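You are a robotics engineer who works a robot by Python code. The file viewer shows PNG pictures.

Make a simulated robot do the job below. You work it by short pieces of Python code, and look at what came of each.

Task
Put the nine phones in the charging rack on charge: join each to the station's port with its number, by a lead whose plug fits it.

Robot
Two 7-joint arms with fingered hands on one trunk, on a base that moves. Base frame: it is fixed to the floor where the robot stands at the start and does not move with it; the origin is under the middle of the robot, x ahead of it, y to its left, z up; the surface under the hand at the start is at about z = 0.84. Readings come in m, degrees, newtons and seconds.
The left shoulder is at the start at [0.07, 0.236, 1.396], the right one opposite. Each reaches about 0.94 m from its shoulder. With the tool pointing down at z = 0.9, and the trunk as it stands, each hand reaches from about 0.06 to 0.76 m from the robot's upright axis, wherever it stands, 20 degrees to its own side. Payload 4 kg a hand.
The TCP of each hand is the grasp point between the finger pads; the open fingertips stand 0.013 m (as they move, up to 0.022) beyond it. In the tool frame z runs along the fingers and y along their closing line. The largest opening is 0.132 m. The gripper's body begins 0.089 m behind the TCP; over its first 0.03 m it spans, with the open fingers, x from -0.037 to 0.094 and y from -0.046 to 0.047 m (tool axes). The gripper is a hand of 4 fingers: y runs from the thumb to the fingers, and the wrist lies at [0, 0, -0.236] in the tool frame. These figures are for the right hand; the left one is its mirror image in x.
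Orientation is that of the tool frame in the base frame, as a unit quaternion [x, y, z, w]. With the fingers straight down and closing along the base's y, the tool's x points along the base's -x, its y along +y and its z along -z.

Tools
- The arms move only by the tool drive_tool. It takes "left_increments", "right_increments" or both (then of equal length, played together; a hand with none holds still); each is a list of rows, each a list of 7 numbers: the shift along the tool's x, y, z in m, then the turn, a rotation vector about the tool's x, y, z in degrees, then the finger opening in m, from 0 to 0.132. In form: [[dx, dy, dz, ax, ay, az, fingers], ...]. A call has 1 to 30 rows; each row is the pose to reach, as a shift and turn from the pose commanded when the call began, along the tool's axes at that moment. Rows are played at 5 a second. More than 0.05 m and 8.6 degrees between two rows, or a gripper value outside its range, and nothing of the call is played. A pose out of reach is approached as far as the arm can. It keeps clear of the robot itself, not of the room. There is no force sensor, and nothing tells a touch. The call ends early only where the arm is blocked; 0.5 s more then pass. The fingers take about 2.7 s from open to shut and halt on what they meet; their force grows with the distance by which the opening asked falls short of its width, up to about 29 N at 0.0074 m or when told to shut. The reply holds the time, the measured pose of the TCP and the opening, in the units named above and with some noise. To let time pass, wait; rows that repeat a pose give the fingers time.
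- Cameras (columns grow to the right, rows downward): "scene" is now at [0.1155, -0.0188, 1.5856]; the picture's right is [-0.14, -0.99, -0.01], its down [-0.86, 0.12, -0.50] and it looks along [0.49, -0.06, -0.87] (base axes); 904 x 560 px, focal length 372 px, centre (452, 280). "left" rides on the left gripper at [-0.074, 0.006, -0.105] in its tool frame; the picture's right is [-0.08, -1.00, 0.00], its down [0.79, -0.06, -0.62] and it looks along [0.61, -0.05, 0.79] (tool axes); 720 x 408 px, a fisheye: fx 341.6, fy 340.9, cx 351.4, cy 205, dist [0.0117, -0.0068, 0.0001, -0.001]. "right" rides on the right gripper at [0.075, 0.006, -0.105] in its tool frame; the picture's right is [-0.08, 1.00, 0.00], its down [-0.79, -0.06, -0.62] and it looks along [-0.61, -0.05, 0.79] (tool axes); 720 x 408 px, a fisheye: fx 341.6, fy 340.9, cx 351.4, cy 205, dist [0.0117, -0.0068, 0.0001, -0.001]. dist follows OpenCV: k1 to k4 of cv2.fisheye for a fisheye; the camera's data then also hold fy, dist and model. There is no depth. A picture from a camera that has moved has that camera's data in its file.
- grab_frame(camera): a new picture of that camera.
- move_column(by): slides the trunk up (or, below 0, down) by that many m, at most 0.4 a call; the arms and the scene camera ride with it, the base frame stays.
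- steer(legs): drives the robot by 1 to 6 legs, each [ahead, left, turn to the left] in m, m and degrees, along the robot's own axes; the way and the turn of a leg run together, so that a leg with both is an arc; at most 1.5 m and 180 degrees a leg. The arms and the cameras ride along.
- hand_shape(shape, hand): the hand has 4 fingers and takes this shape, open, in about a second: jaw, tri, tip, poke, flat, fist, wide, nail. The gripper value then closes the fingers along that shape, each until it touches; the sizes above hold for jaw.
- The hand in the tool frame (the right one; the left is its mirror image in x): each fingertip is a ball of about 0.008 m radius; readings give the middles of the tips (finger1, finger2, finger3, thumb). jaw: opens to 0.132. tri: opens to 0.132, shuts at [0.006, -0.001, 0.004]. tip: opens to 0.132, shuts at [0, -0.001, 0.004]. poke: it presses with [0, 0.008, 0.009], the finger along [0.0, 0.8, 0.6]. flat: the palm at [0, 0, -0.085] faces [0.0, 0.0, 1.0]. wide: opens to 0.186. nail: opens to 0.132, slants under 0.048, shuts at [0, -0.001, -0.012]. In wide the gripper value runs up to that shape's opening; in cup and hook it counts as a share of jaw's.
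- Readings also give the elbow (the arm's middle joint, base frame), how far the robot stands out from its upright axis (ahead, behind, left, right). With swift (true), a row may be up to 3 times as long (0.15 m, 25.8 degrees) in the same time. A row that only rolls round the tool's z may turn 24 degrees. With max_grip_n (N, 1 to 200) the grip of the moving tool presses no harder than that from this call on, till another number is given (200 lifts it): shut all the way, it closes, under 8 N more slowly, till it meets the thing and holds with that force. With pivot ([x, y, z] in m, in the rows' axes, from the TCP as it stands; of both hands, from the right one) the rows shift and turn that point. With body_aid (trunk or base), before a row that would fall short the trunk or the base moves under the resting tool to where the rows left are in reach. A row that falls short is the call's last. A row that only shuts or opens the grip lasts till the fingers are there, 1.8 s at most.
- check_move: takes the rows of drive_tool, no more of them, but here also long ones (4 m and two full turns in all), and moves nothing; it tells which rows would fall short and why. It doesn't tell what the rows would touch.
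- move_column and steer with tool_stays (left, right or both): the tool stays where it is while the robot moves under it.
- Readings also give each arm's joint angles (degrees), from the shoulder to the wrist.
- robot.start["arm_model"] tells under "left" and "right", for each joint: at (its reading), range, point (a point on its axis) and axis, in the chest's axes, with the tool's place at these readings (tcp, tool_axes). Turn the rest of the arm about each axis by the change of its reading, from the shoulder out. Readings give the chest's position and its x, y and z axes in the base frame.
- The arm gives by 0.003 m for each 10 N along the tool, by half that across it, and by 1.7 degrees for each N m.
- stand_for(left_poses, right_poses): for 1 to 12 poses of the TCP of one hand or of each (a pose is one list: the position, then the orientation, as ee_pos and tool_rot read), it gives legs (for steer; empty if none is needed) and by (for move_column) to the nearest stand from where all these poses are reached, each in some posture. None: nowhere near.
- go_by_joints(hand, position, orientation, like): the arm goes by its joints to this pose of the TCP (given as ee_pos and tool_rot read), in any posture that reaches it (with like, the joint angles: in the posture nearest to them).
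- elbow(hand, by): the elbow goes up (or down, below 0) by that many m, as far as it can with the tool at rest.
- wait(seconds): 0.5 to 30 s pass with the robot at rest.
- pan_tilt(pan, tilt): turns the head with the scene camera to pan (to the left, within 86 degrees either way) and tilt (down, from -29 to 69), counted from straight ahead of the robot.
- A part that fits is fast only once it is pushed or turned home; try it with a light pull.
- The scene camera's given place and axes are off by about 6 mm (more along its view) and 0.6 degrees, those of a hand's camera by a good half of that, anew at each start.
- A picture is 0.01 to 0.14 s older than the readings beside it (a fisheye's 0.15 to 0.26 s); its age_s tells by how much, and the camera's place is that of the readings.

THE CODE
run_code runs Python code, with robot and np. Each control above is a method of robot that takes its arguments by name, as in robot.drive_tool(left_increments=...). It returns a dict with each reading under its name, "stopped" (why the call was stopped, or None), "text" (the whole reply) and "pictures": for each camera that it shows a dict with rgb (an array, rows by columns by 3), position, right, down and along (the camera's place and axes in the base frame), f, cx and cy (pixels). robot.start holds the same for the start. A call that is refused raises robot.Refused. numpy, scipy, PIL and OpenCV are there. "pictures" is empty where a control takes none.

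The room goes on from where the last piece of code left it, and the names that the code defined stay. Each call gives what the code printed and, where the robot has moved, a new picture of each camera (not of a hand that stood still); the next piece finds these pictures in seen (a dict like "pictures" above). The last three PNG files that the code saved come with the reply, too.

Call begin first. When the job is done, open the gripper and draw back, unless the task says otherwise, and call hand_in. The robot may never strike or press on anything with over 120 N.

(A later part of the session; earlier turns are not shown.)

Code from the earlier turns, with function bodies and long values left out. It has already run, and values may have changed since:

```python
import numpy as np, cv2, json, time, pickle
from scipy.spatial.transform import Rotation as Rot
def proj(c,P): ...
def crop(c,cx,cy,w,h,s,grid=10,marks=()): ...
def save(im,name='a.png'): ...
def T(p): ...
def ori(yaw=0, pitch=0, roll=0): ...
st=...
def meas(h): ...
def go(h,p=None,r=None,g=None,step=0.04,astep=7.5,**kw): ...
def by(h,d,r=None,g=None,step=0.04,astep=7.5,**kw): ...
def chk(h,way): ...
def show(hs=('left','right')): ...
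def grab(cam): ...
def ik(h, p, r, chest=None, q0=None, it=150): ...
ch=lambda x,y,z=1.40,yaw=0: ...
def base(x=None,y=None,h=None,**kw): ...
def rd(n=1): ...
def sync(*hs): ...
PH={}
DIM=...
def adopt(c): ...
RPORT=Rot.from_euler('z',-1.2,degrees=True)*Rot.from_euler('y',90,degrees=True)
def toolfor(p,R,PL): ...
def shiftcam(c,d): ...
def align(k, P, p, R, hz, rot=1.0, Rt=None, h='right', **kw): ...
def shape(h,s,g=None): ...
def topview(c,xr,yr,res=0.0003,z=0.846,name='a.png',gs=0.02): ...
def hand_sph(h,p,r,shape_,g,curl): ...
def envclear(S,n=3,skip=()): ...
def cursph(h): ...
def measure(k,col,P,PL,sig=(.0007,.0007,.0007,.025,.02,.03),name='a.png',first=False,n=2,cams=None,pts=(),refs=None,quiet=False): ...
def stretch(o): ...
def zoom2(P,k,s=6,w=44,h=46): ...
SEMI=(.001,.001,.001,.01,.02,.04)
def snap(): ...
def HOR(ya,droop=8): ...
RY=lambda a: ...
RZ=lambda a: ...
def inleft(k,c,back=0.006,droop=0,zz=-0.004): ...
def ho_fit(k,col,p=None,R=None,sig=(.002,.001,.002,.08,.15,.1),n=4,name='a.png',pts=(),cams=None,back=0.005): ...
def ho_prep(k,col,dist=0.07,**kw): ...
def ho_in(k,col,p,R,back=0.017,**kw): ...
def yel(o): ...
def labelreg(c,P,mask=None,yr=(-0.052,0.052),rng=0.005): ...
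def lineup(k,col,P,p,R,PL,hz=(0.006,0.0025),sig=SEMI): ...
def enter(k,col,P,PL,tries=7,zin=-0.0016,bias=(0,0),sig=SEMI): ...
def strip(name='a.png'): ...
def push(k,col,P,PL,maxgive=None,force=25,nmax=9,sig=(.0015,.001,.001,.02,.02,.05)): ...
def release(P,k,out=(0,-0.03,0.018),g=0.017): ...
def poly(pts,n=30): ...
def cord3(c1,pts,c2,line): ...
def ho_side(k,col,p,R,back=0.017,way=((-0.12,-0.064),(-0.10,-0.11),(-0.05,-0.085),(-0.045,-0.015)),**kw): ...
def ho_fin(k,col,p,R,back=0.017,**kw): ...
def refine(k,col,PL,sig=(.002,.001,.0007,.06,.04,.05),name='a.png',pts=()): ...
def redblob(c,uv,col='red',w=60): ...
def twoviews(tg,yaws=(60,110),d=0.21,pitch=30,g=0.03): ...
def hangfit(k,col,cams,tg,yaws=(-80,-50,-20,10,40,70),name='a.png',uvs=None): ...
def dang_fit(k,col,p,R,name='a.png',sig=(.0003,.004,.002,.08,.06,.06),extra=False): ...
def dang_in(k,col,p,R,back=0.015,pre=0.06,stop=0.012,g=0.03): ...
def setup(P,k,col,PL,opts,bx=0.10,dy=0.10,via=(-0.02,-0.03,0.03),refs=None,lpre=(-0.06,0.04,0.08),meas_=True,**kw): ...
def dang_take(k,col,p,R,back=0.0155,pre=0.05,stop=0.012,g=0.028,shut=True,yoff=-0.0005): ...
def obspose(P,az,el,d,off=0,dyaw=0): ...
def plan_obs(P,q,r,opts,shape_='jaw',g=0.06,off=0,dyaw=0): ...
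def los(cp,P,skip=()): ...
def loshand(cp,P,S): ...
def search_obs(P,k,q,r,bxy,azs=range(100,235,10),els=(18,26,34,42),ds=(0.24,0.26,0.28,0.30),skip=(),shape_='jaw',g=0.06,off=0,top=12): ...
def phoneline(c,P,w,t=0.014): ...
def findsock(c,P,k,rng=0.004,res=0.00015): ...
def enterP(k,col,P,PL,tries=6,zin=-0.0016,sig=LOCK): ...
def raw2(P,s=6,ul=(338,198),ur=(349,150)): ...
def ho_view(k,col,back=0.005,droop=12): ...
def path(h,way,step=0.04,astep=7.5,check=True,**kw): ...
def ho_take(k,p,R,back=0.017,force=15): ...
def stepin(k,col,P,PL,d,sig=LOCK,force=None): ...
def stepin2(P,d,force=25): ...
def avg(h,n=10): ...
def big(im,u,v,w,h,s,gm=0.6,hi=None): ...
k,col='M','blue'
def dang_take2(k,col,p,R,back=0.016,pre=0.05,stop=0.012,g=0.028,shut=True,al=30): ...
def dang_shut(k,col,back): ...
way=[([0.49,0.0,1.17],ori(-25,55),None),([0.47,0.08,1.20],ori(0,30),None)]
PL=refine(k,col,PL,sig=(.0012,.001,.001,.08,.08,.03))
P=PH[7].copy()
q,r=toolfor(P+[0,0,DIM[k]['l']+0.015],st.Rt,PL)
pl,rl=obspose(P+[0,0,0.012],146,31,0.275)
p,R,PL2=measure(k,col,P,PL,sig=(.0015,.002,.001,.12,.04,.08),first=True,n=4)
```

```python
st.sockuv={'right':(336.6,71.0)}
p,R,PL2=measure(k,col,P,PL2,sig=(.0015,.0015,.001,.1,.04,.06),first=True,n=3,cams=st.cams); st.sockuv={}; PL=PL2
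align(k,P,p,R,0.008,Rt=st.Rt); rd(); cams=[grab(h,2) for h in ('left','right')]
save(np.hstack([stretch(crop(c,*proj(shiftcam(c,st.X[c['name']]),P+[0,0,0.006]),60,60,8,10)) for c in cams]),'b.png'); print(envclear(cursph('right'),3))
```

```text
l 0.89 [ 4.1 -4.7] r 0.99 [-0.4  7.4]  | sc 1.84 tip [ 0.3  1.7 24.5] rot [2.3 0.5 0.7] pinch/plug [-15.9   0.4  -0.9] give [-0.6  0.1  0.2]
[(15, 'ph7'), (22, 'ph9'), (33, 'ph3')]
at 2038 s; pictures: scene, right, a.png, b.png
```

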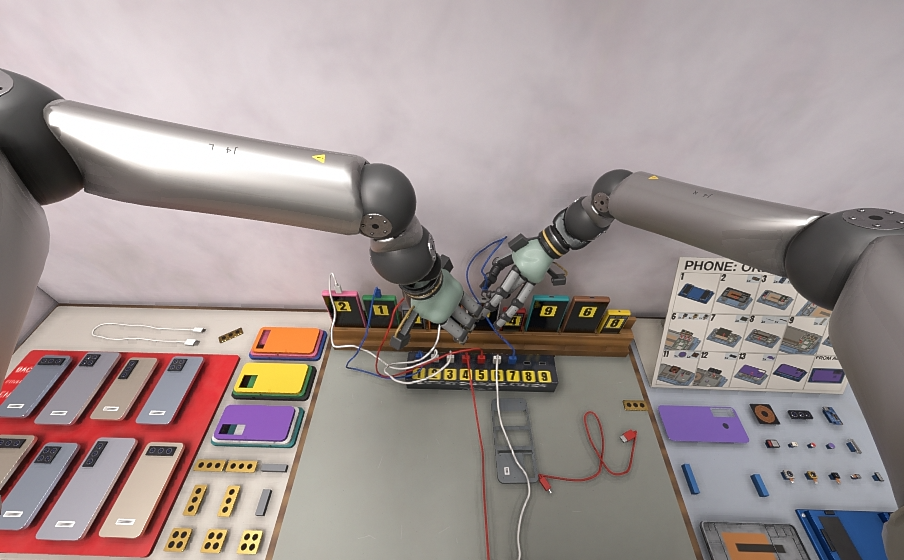

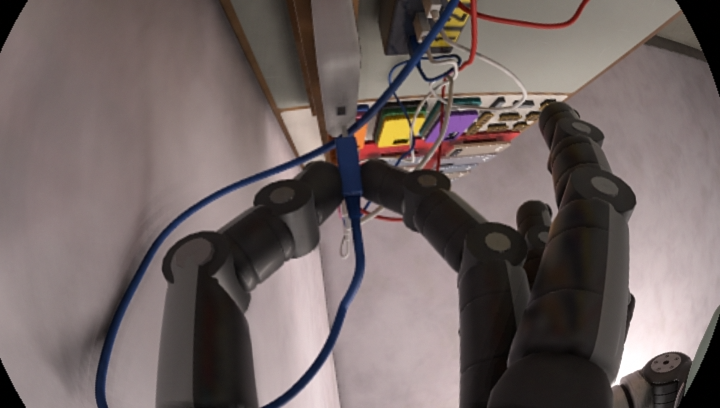

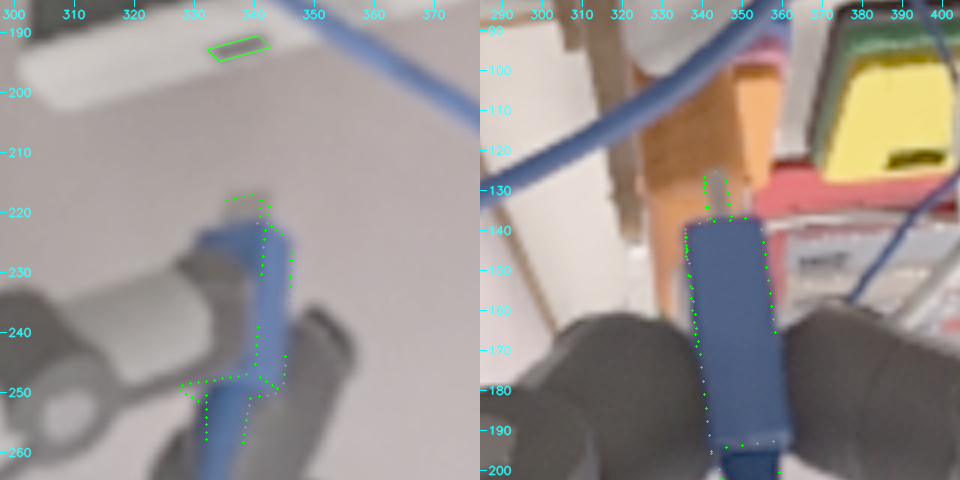

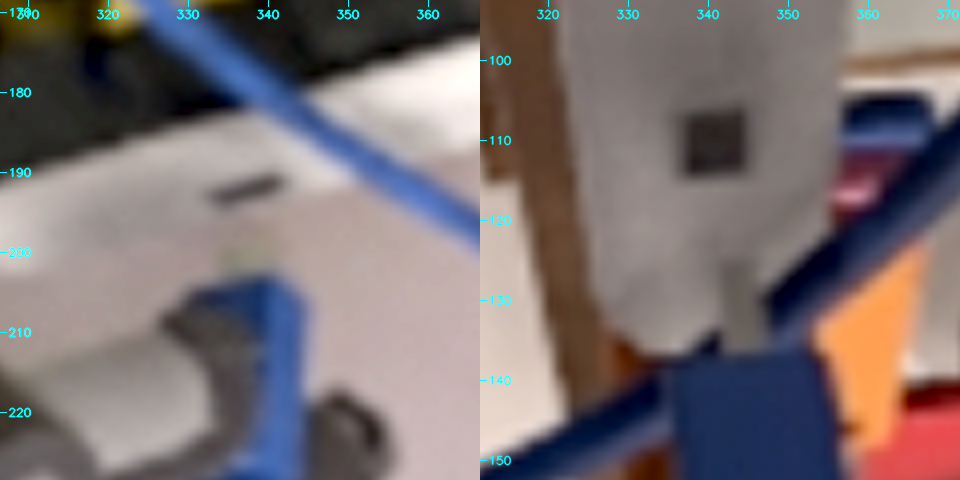

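```python
st.sockuv={'right':(341.0,110.3),'left':(337.3,192.3)}
p,R,PL2=measure(k,col,P,PL,sig=SEMI,first=True,n=3,cams=cams); st.sockuv={}; PL=(0.5*(PL[0]+PL2[0]),Rot.concatenate([PL[1],PL2[1]]).mean())
st.ims=[]
def snap(P,s=9):
    rd(); cams=[grab(h,3) for h in ('left','right')]; st.cams=cams; st.dz=T(meas('right')[0]-st.cmd['right'][0]); ul=proj(st.ref['left'],P)
    st.ims.append(np.vstack([stretch(crop(cams[0],ul[0],ul[1]+5,36,32,s,10)),stretch(crop(cams[1],346,128,36,36,s,10))])); print('give',np.round(st.dz*1000,1),'z',round(T(meas('right')[0])[2]*1000,1))
snap(P); align(k,P,p,R,0.003,rot=0,Rt=st.Rt); snap(P); strip('b.png'); st.g0=st.dz.copy()
p,R,PL2=measure(k,col,P,PL,sig=SEMI,n=2,cams=st.cams)
```

```text
l 0.99 [ 4.4 -4.8] r 0.99 [-0.1  7.2]  | sc 1.78 tip [ 0.1 -0.2  7.5] rot [-0.1 -0.1  0.3] pinch/plug [-16.2   0.2  -0.9] give [ 1.  -0.1  0.6]
give [ 1.  -0.2  0.7] z 1045.6
give [ 0.5 -0.6  1. ] z 1041.4
du [0. 0.] l 1.00 [ 4.2 -4.8] r 0.89 [-0.6  8.3]  | sc 1.66 tip [ 0.6 -1.1  3.5] rot [-1.   0.   0.1] pinch/plug [-16.1   0.4  -0.9] give [ 0.5 -0.6  1. ]
at 2039 s; pictures: scene, right, b.png, a.png
```

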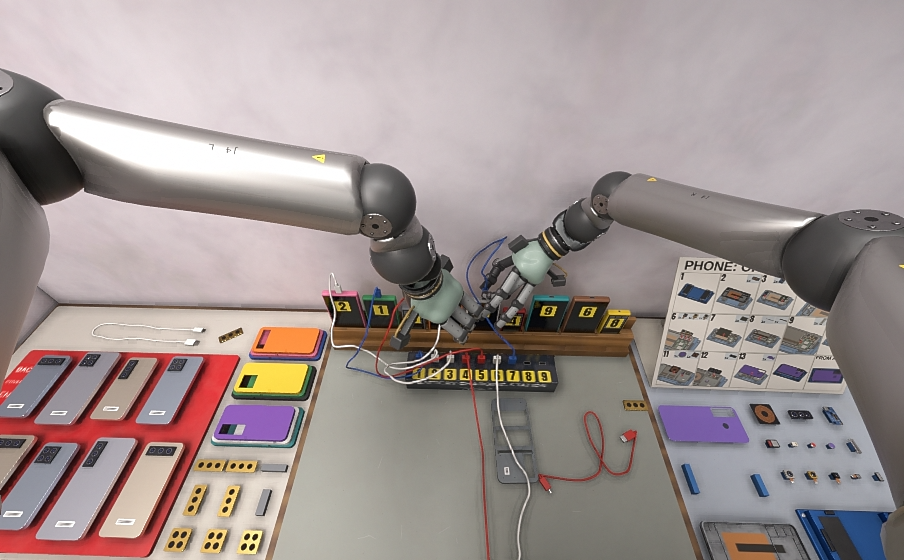

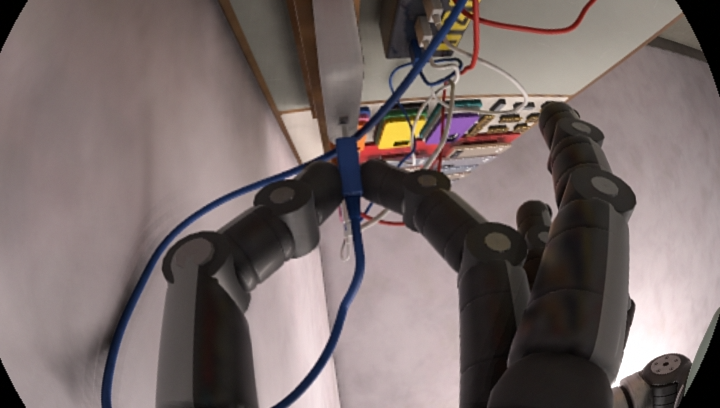

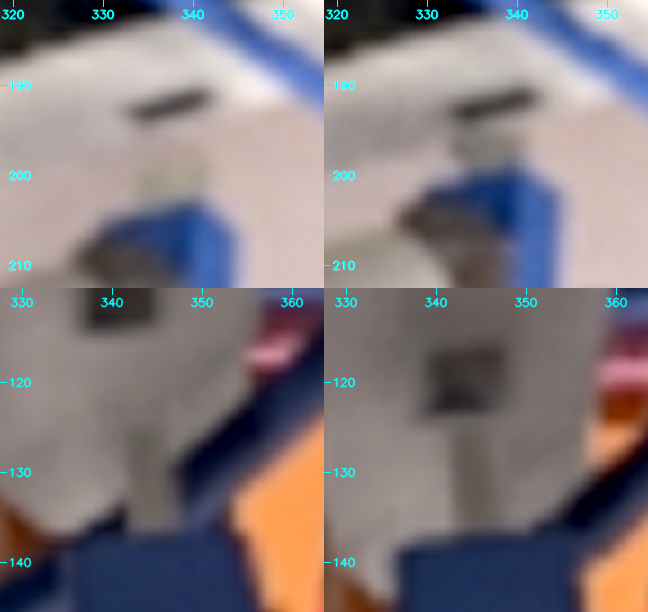

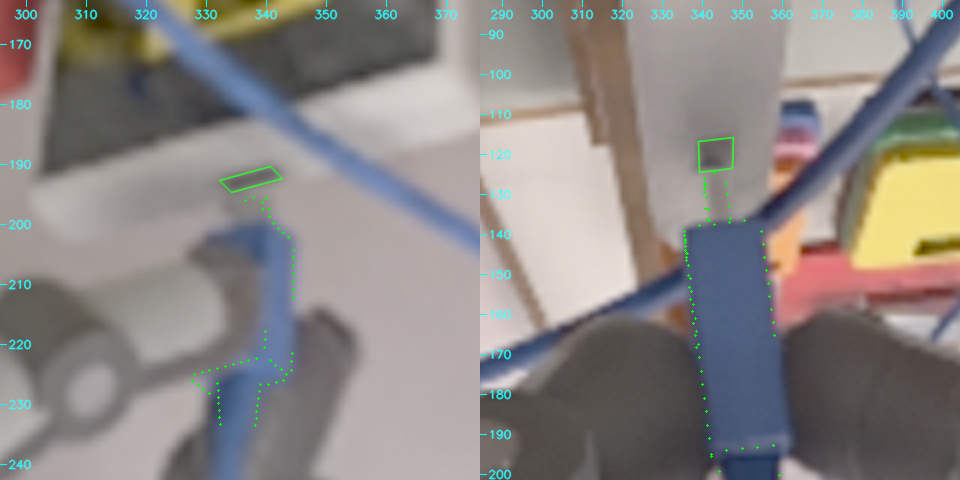

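```python
st.ims=[]
by('right',np.array([-0.1,0.6,-2.4])/1000); snap(P)
by('right',np.array([0,0,-2.2])/1000); snap(P); strip('b.png')
```

```text
give [0.9 1.1 0.5] z 1038.5
give [-0.1  0.5  0.3] z 1036.1
at 2041 s; pictures: scene, right, b.png
```

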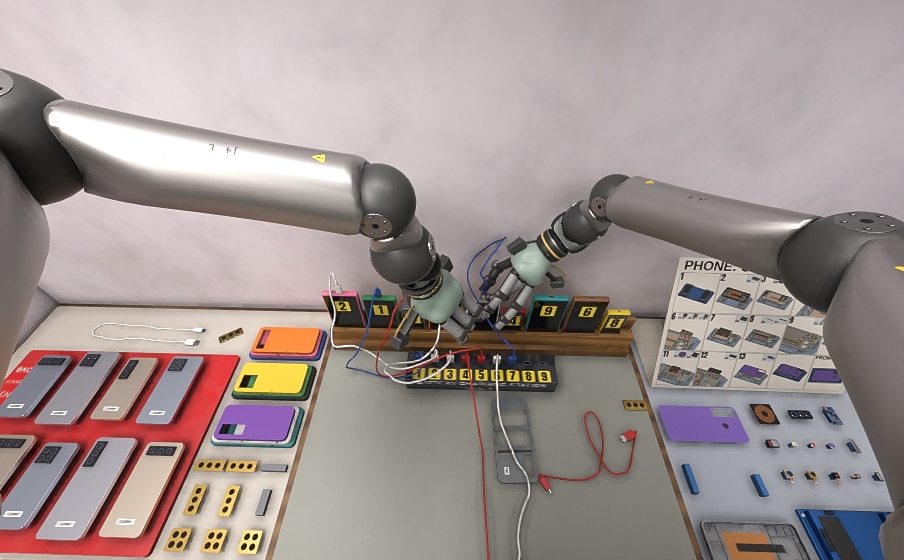

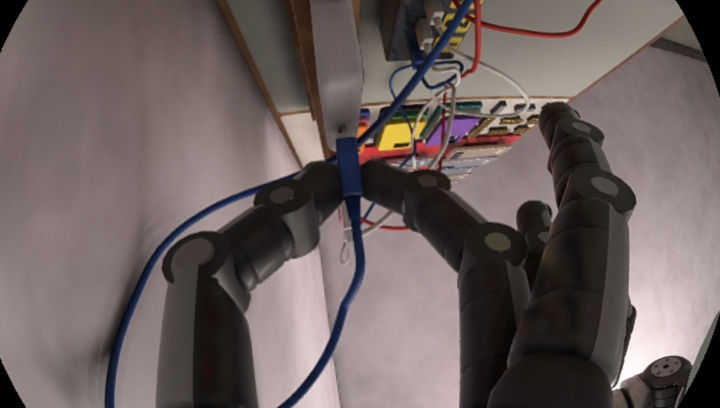

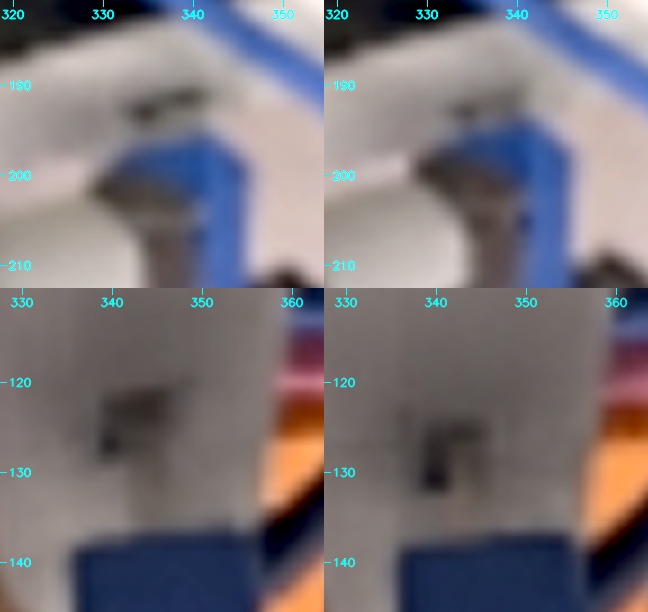

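```python
p,R,PL2=measure(k,col,P,PL,sig=SEMI,n=3,cams=st.cams)
al_,ar_=avg('left',8),avg('right',8)
save(np.hstack([big(st.ref['left']['rgb'].astype(np.float32),338,196,28,28,16,1),big(al_,338,196,28,28,16,1),big(ar_,345,130,28,28,16,1)]),'b.png')
```

```text
du [0. 0.] l 1.00 [ 4.3 -4.6] r 0.78 [-0.3  9.2]  | sc 1.71 tip [-0.7  0.6 -0.9] rot [-1.8  0.2 -0.2] pinch/plug [-15.9   0.3  -0.9] give [-0.1  0.5  0.3]
at 2041 s; pictures: a.png, b.png
```

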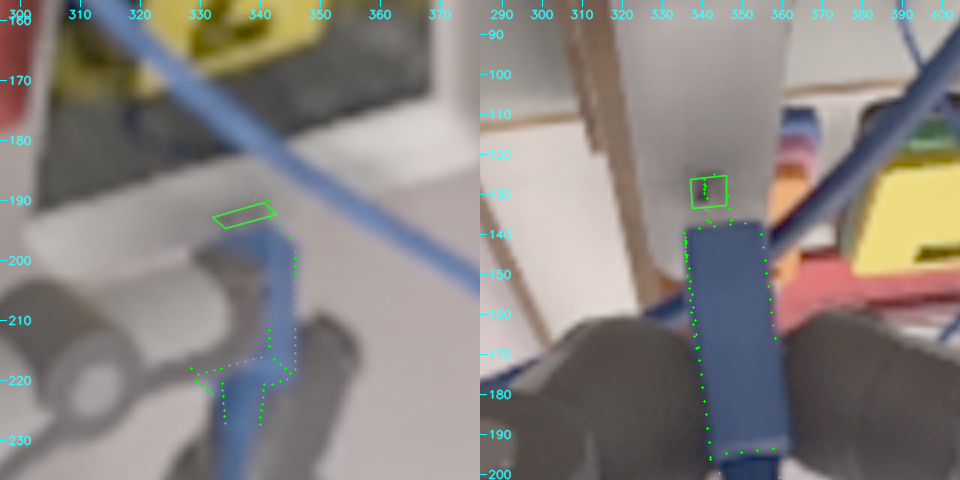

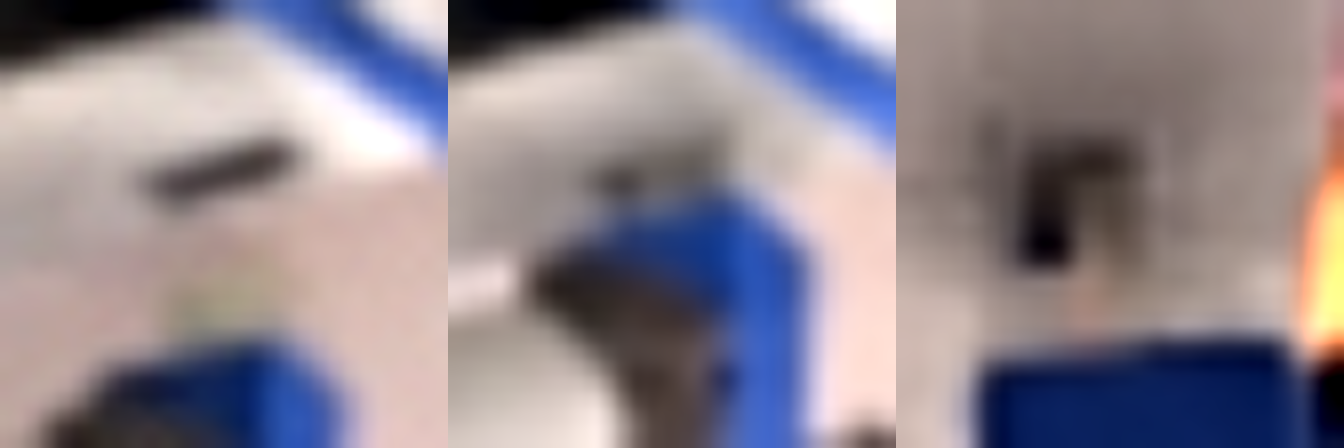

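```python
st.ims=[]
by('right',np.array([0.7,-0.6,-1.0])/1000); snap(P,8)
by('right',np.array([0,0,-1.5])/1000,max_grip_n=20); snap(P,8)
by('right',np.array([0,0,-1.5])/1000,max_grip_n=25); snap(P,8); strip('b.png'); p,R,PL2=measure(k,col,P,PL,sig=(.0015,.001,.001,.02,.02,.05),n=2,cams=st.cams)
```

```text
give [1.  1.  1.6] z 1036.4
give [1.1 0.8 4.1] z 1037.4
give [2.  0.2 3.5] z 1035.3
du [0.6 0.5] l 0.92 [ 3.2 -4.6] r 0.57 [-0.1  7.2]  | sc 1.56 tip [ 1.  -0.1 -2. ] rot [ 2.1  0.  -0.1] pinch/plug [-14.9   0.6  -0.4] give [2.  0.2 3.5]
at 2044 s; pictures: scene, b.png, a.png
```

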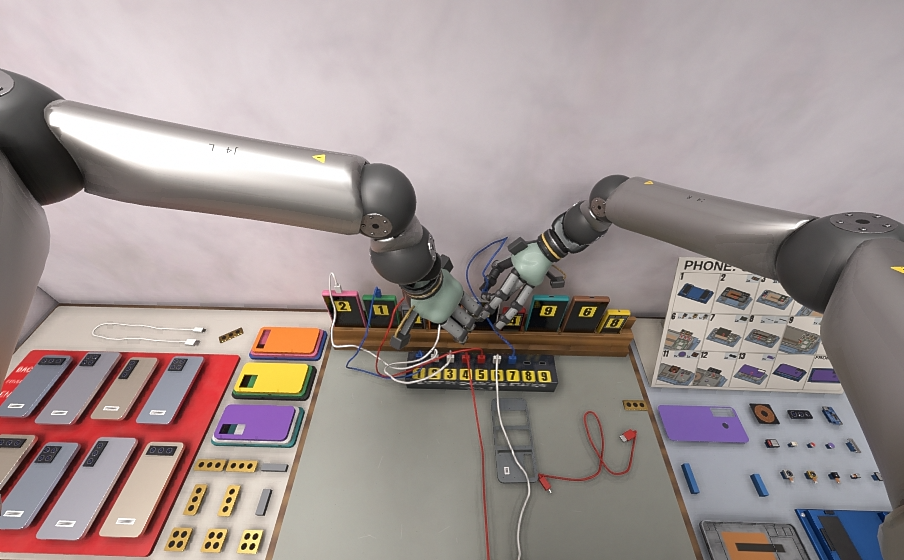

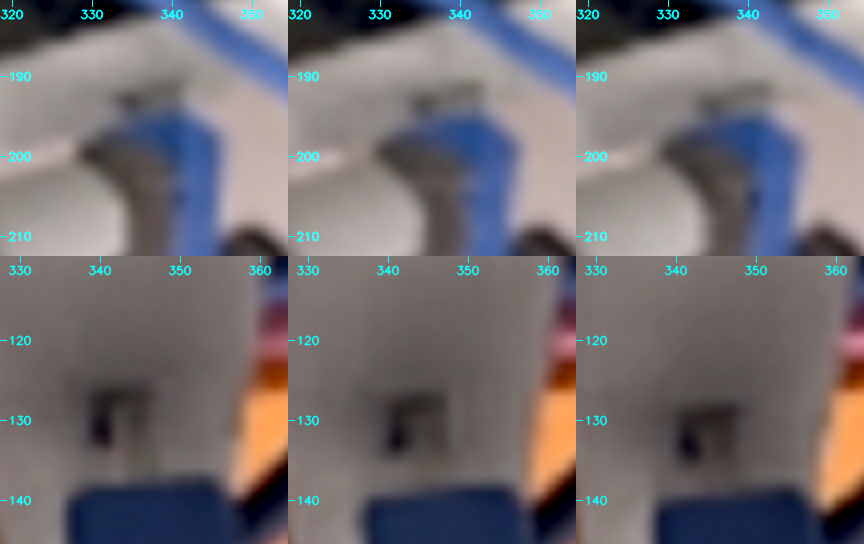

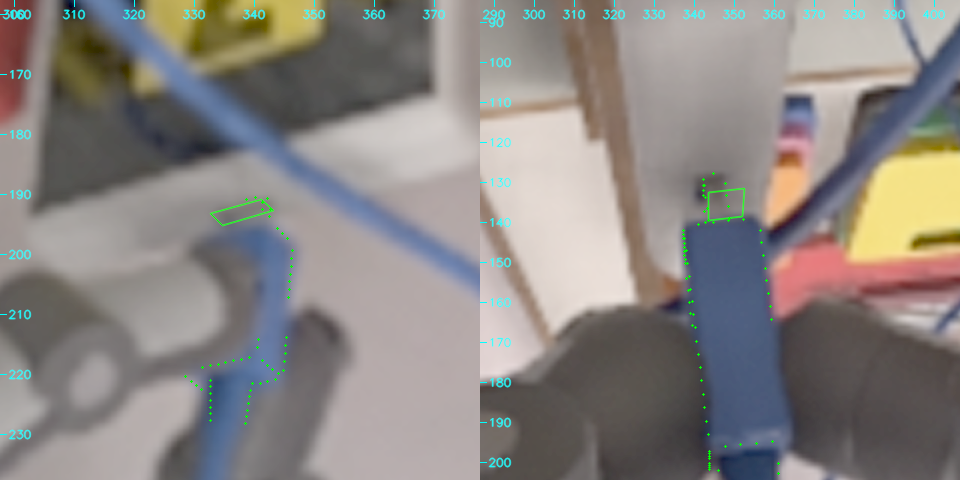

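```python
st.ims=[]
by('right',np.array([0.3,0,4.8])/1000,max_grip_n=18); snap(P,8)
p,R,PL2=measure(k,col,P,PL,sig=SEMI,n=2,cams=st.cams); strip('b.png')
```

```text
give [ 1.3  1.2 -0. ] z 1036.6
du [0.3 0.6] l 0.93 [ 4.1 -5.1] r 0.31 [-0.1  7.2]  | sc 1.50 tip [ 1.2 -0.3 -1.1] rot [-1.1  0.  -0.1] pinch/plug [-15.6   0.4  -0.5] give [ 1.3  1.2 -0. ]
at 2046 s; pictures: scene, a.png, b.png
```

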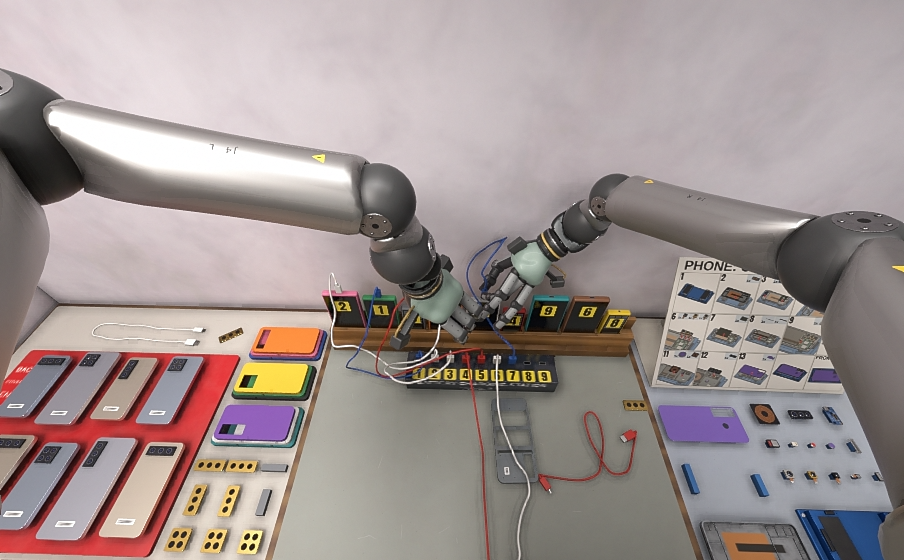

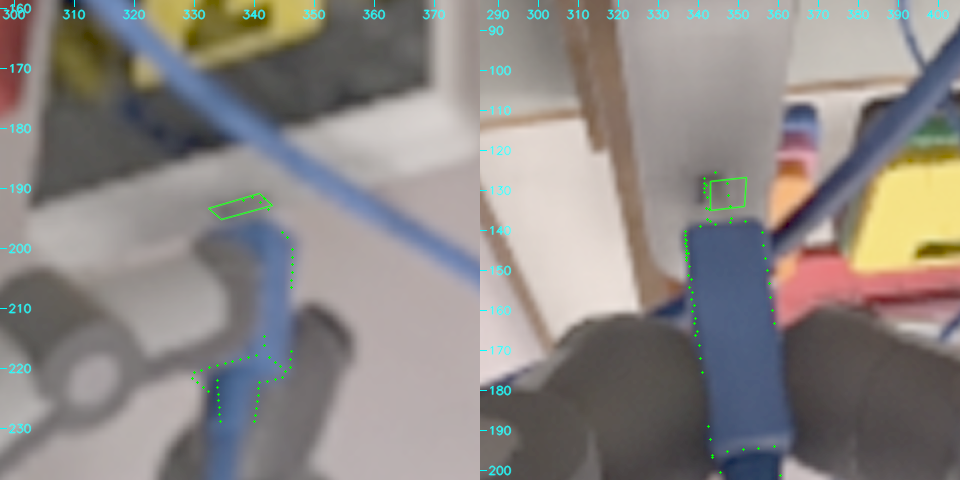

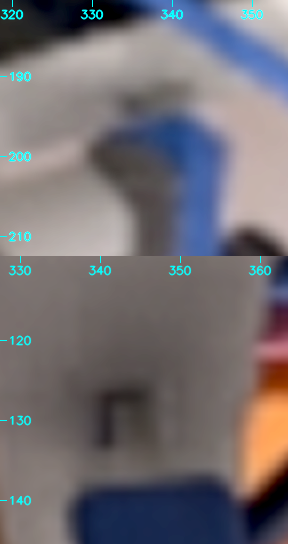

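```python
by('right',np.array([0,0,2.0])/1000); snap(P,8); strip('b.png')
al_,ar_=avg('left',8),avg('right',8)
save(np.hstack([big(st.ref['left']['rgb'].astype(np.float32),338,196,28,28,16,1),big(al_,338,196,28,28,16,1),big(ar_,345,128,28,28,16,1)]),'a.png')
```

```text
give [ 0.5 -0.6 -1.7] z 1036.9
at 2047 s; pictures: scene, b.png, a.png
```

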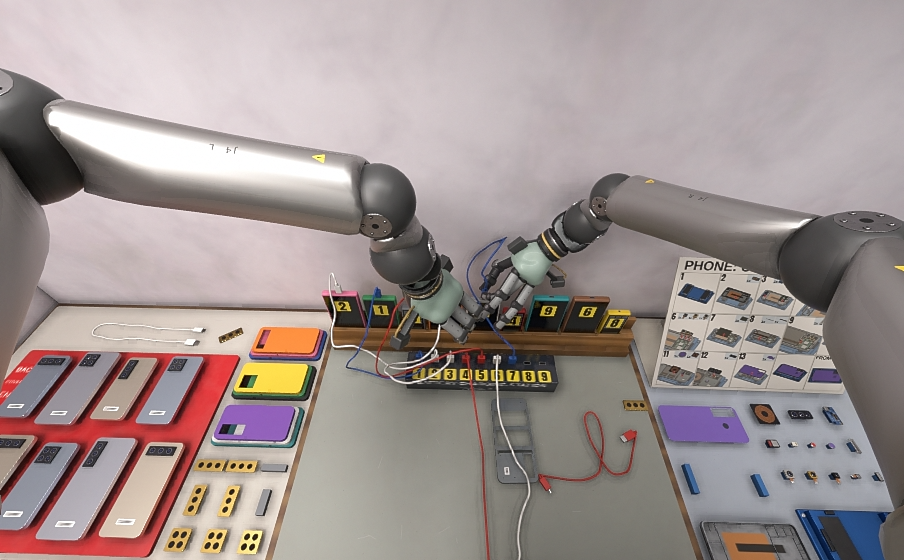

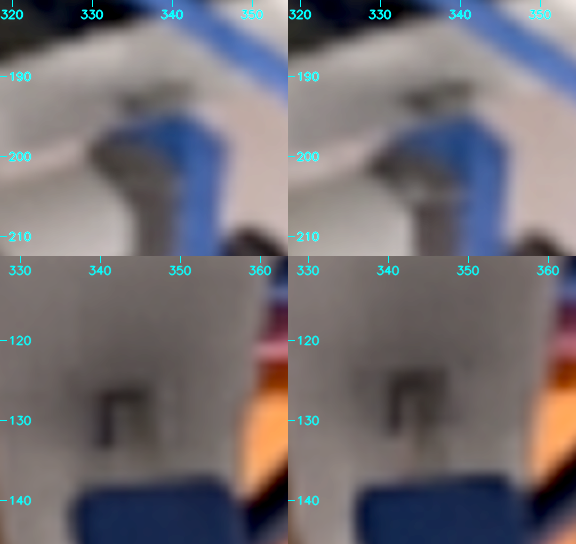

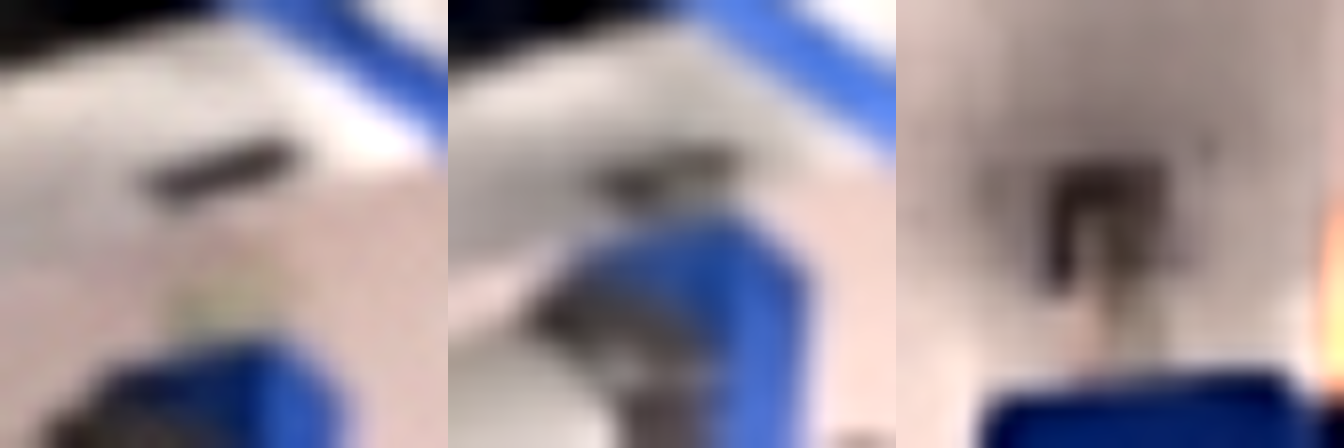

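```python
st.ims=st.ims[-1:]
by('right',np.array([0,-1.4,0])/1000); snap(P,8)
by('right',np.array([0,0,-2.5])/1000); snap(P,8); strip('b.png')
al_,ar_=avg('left',8),avg('right',8)
save(np.hstack([big(st.ref['left']['rgb'].astype(np.float32),338,196,28,28,16,1),big(al_,338,196,28,28,16,1),big(ar_,345,128,28,28,16,1)]),'a.png')
```

```text
give [0.7 0.4 1.5] z 1040.1
give [0.7 0.3 2.1] z 1038.2
at 2049 s; pictures: scene, b.png, a.png
```

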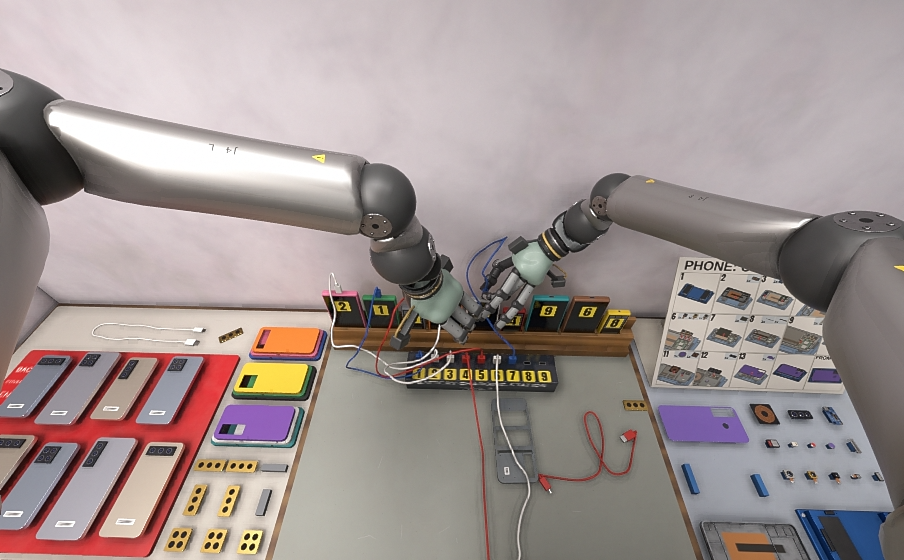

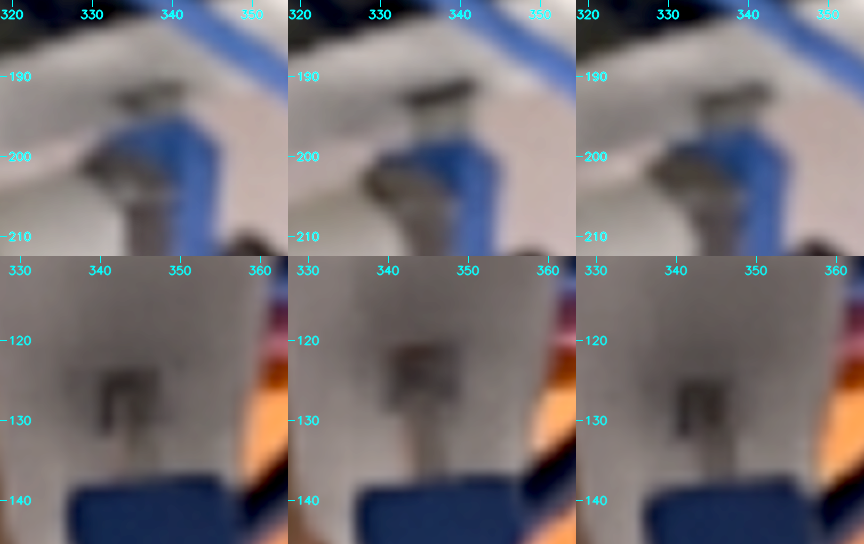

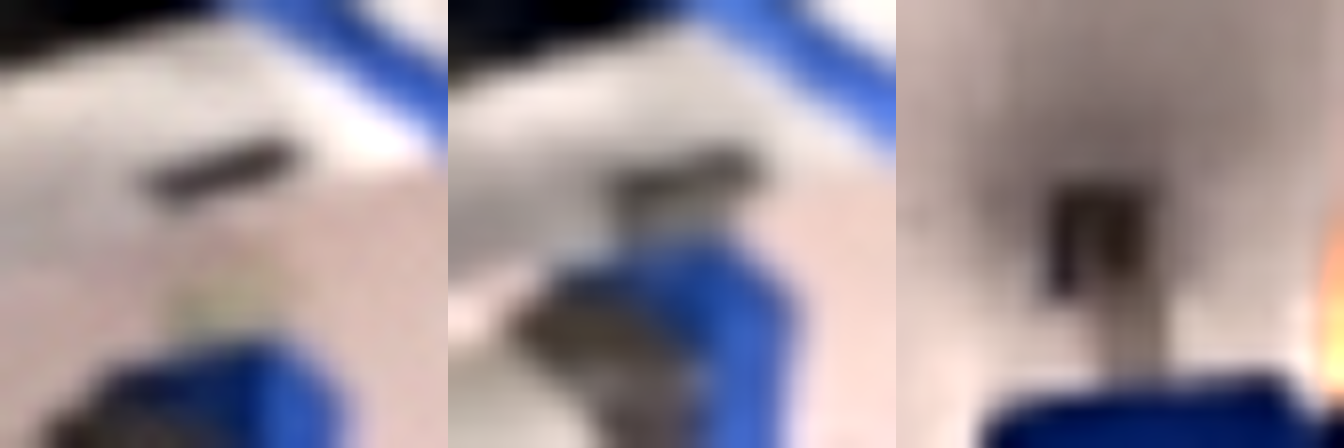

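```python
st.ims=st.ims[-1:]
by('right',np.array([0.2,0,-1.6])/1000); snap(P,8)
by('right',np.array([0,0,-1.6])/1000,max_grip_n=22); snap(P,8)
by('right',np.array([0,0,-1.5])/1000,max_grip_n=25); snap(P,8); strip('b.png')
```

```text
give [ 0.7 -0.   1.4] z 1035.9
give [2.2 0.3 2.2] z 1035.1
give [1.4 1.3 4.8] z 1036.2
at 2052 s; pictures: scene, b.png
```

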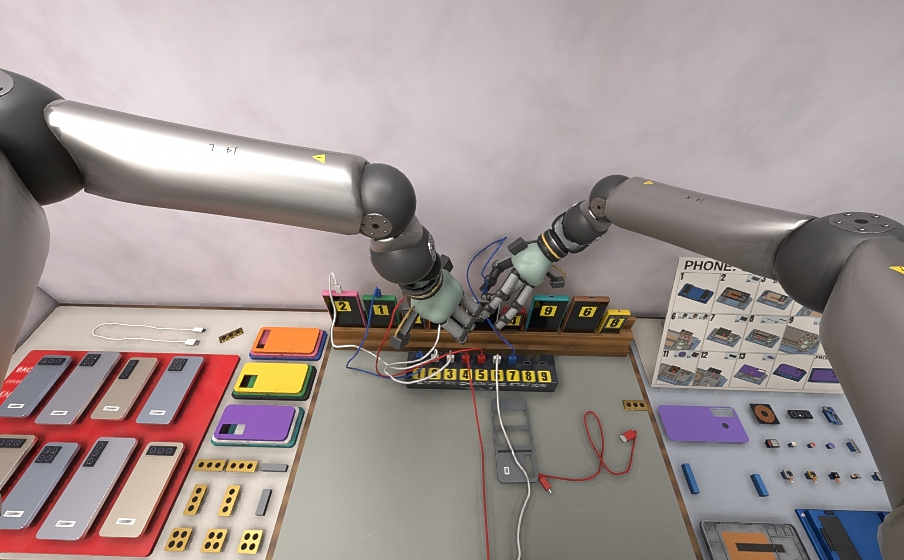

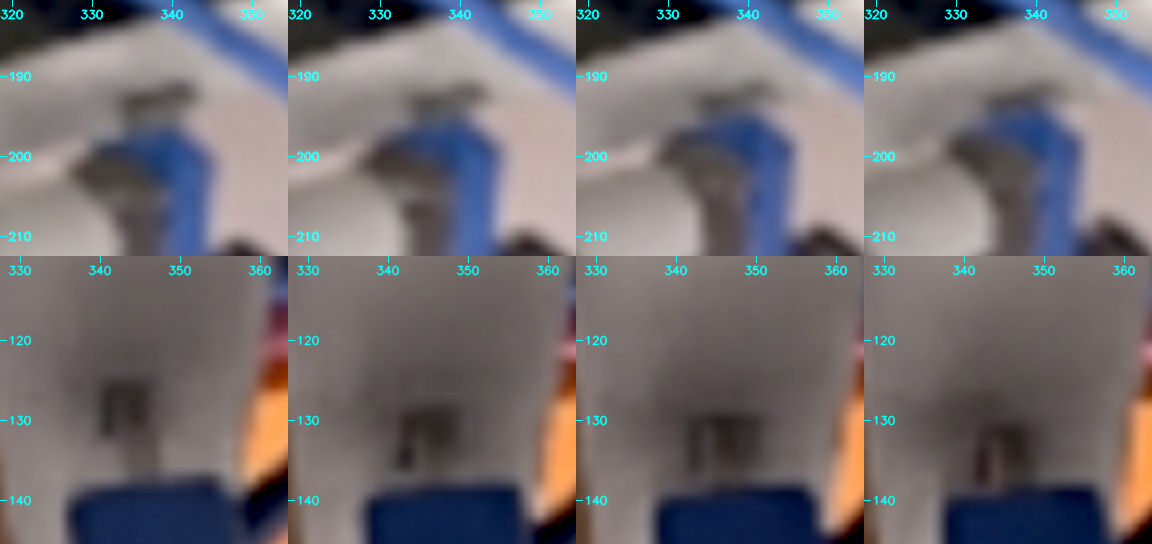

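```python
st.ims=st.ims[-1:]
for i in range(3):
    by('right',np.array([0,0,-1.5])/1000,max_grip_n=25); snap(P,8)
    if st.dz[2]>0.0075: break
strip('b.png'); print(envclear(cursph('right'),3))
```

```text
give [1.6 1.3 4.2] z 1034.1
give [0.2 1.8 5.4] z 1033.8
give [2.  1.1 3.7] z 1030.6
[(2, 'ph7'), (6, 'ph9'), (31, 'ph3')]
at 2054 s; pictures: scene, right, b.png
```

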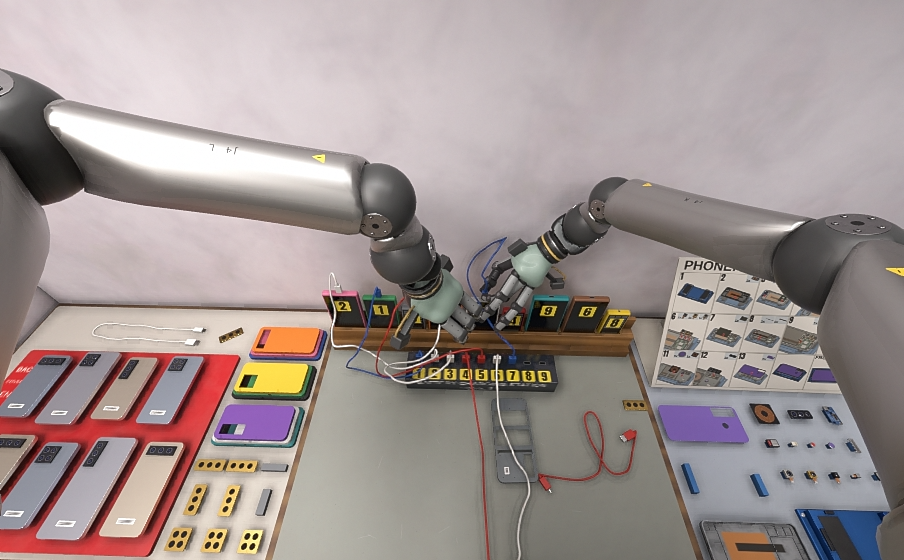

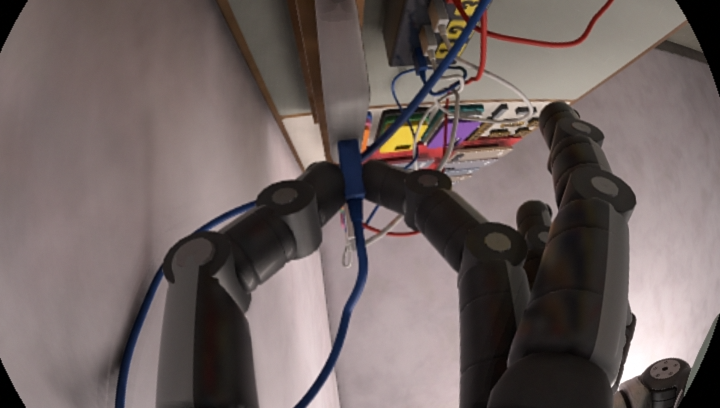

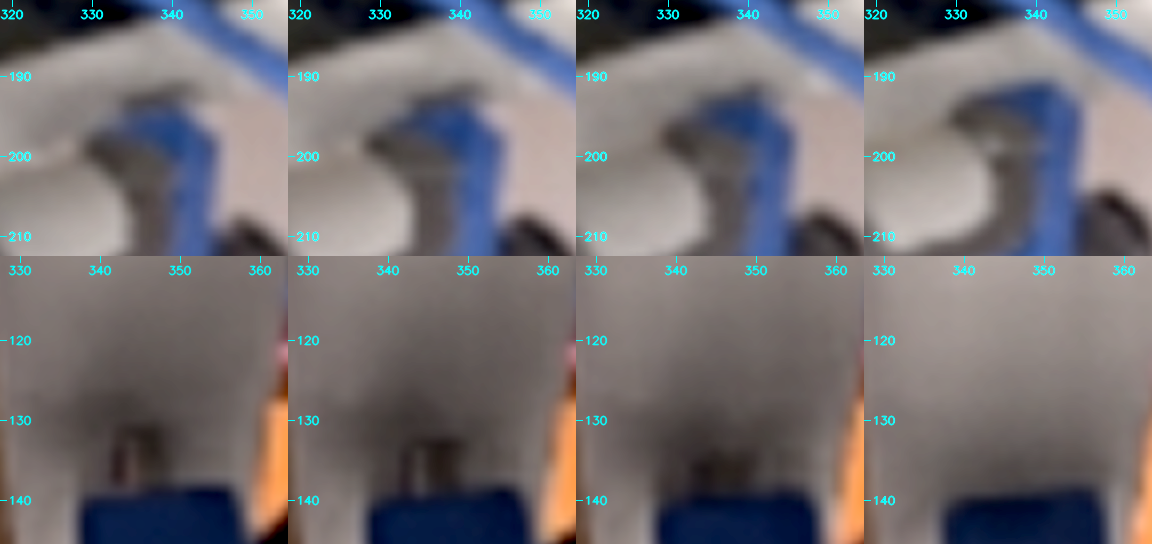

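```python
for i in range(2): by('right',np.array([0,0,-1.4])/1000,max_grip_n=25); snap(P,8)
strip('a.png'); st.g0=np.array([0,0,0.0005])
release(P,k,out=(0,-0.018,0.028)); by('right',[-0.01,-0.03,0.05],step=0.015); st.ph.add(7)
```

```text
give [0.9 3.1 4.3] z 1029.8
give [0.  1.5 7.7] z 1031.8
at 2062 s; pictures: scene, right, a.png, b.png
```

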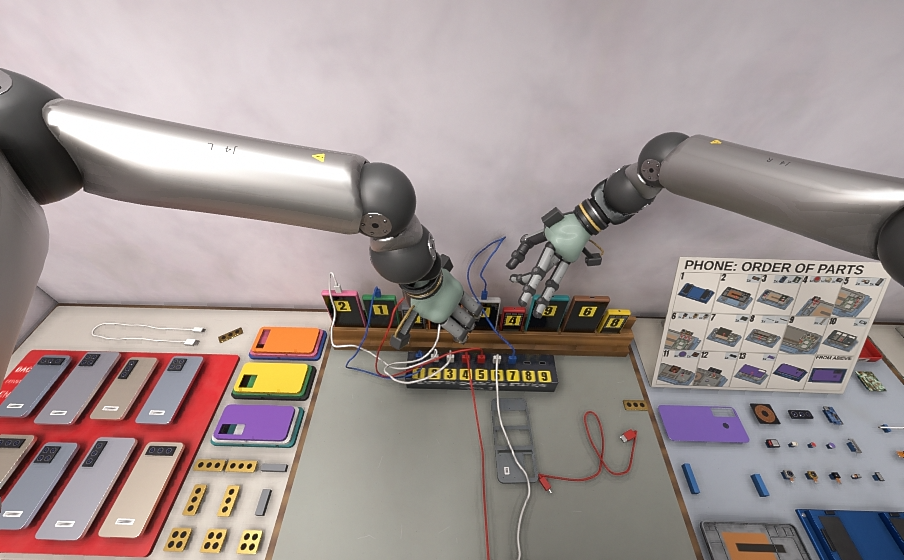

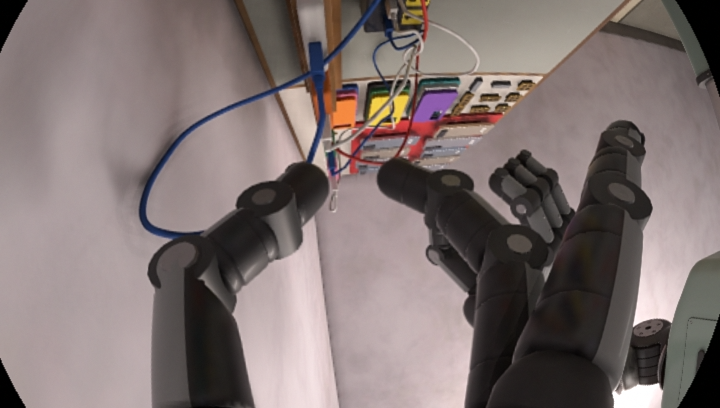

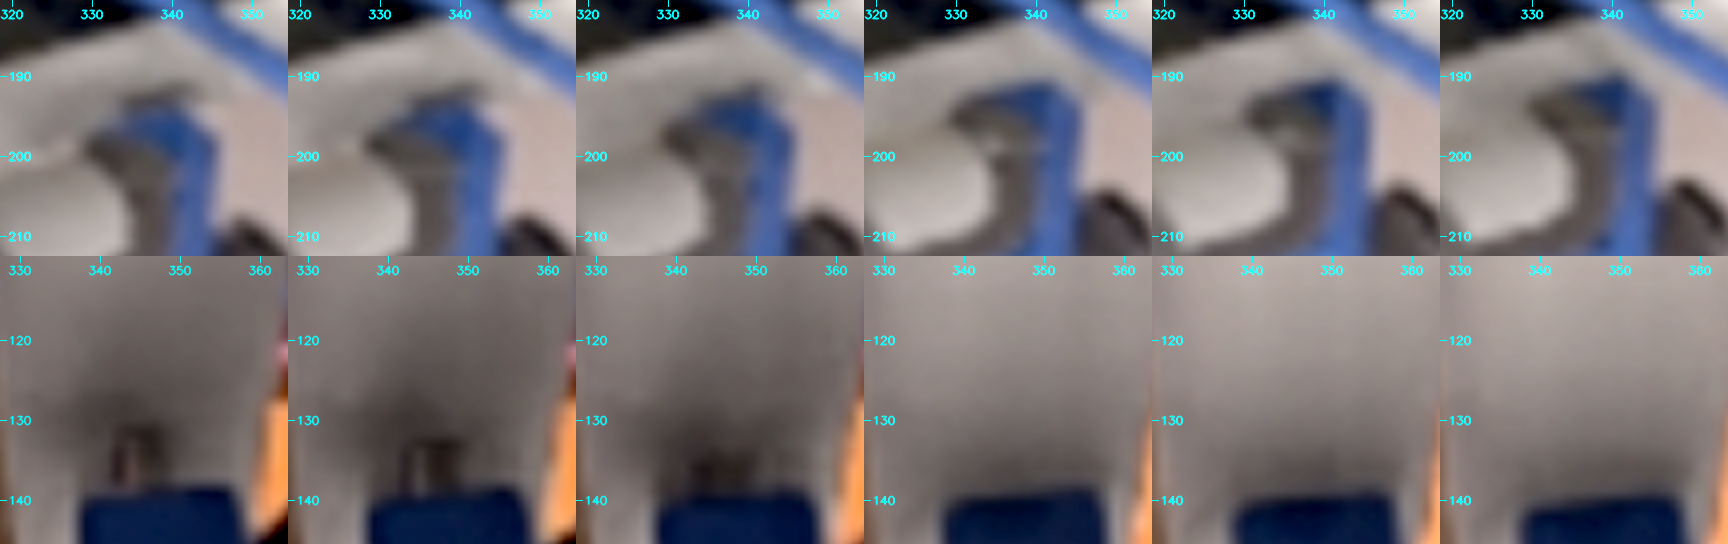

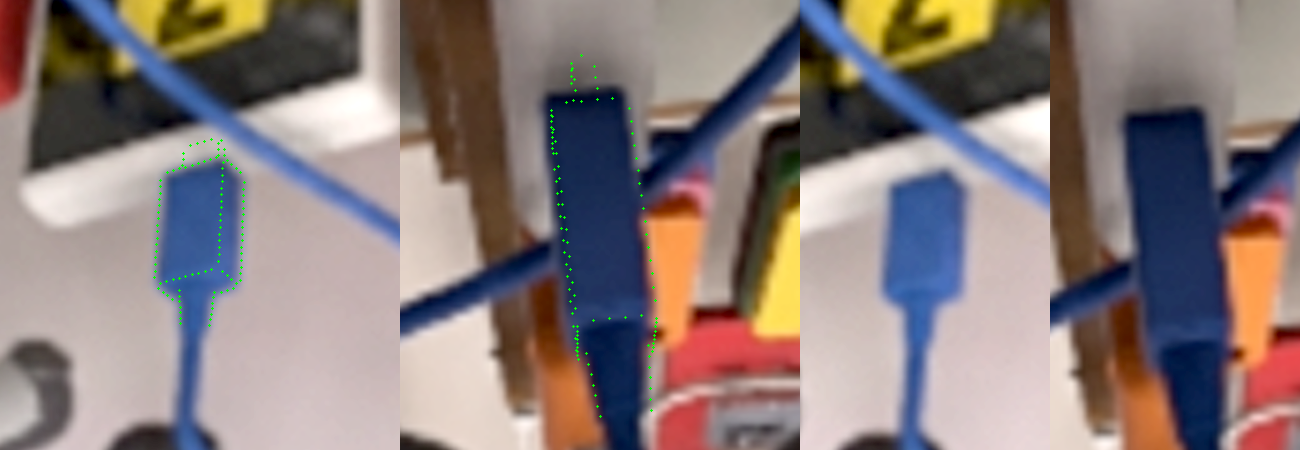

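```python
by('left',[-0.07,0.02,0.07],step=0.02); by('right',[-0.10,-0.06,0.03],step=0.03)
print(base(-0.02,-0.36,0)); sync()
go('right',[0.36,-0.66,1.16],ori(70,30),0.03,step=0.03)
go('left',[0.50,-0.36,1.06],ori(110,0),step=0.03); shape('left','nail',0.025)
go('left',[0.53,-0.37,0.96],ori(110,-5),step=0.03)
c=look('left',2); topview(c,(0.42,0.66),(-0.50,-0.24),res=0.0003)
```

```text
[-0.0186 -0.3669  0.3   ]
at 2078 s; pictures: scene, right, left, a.png
```

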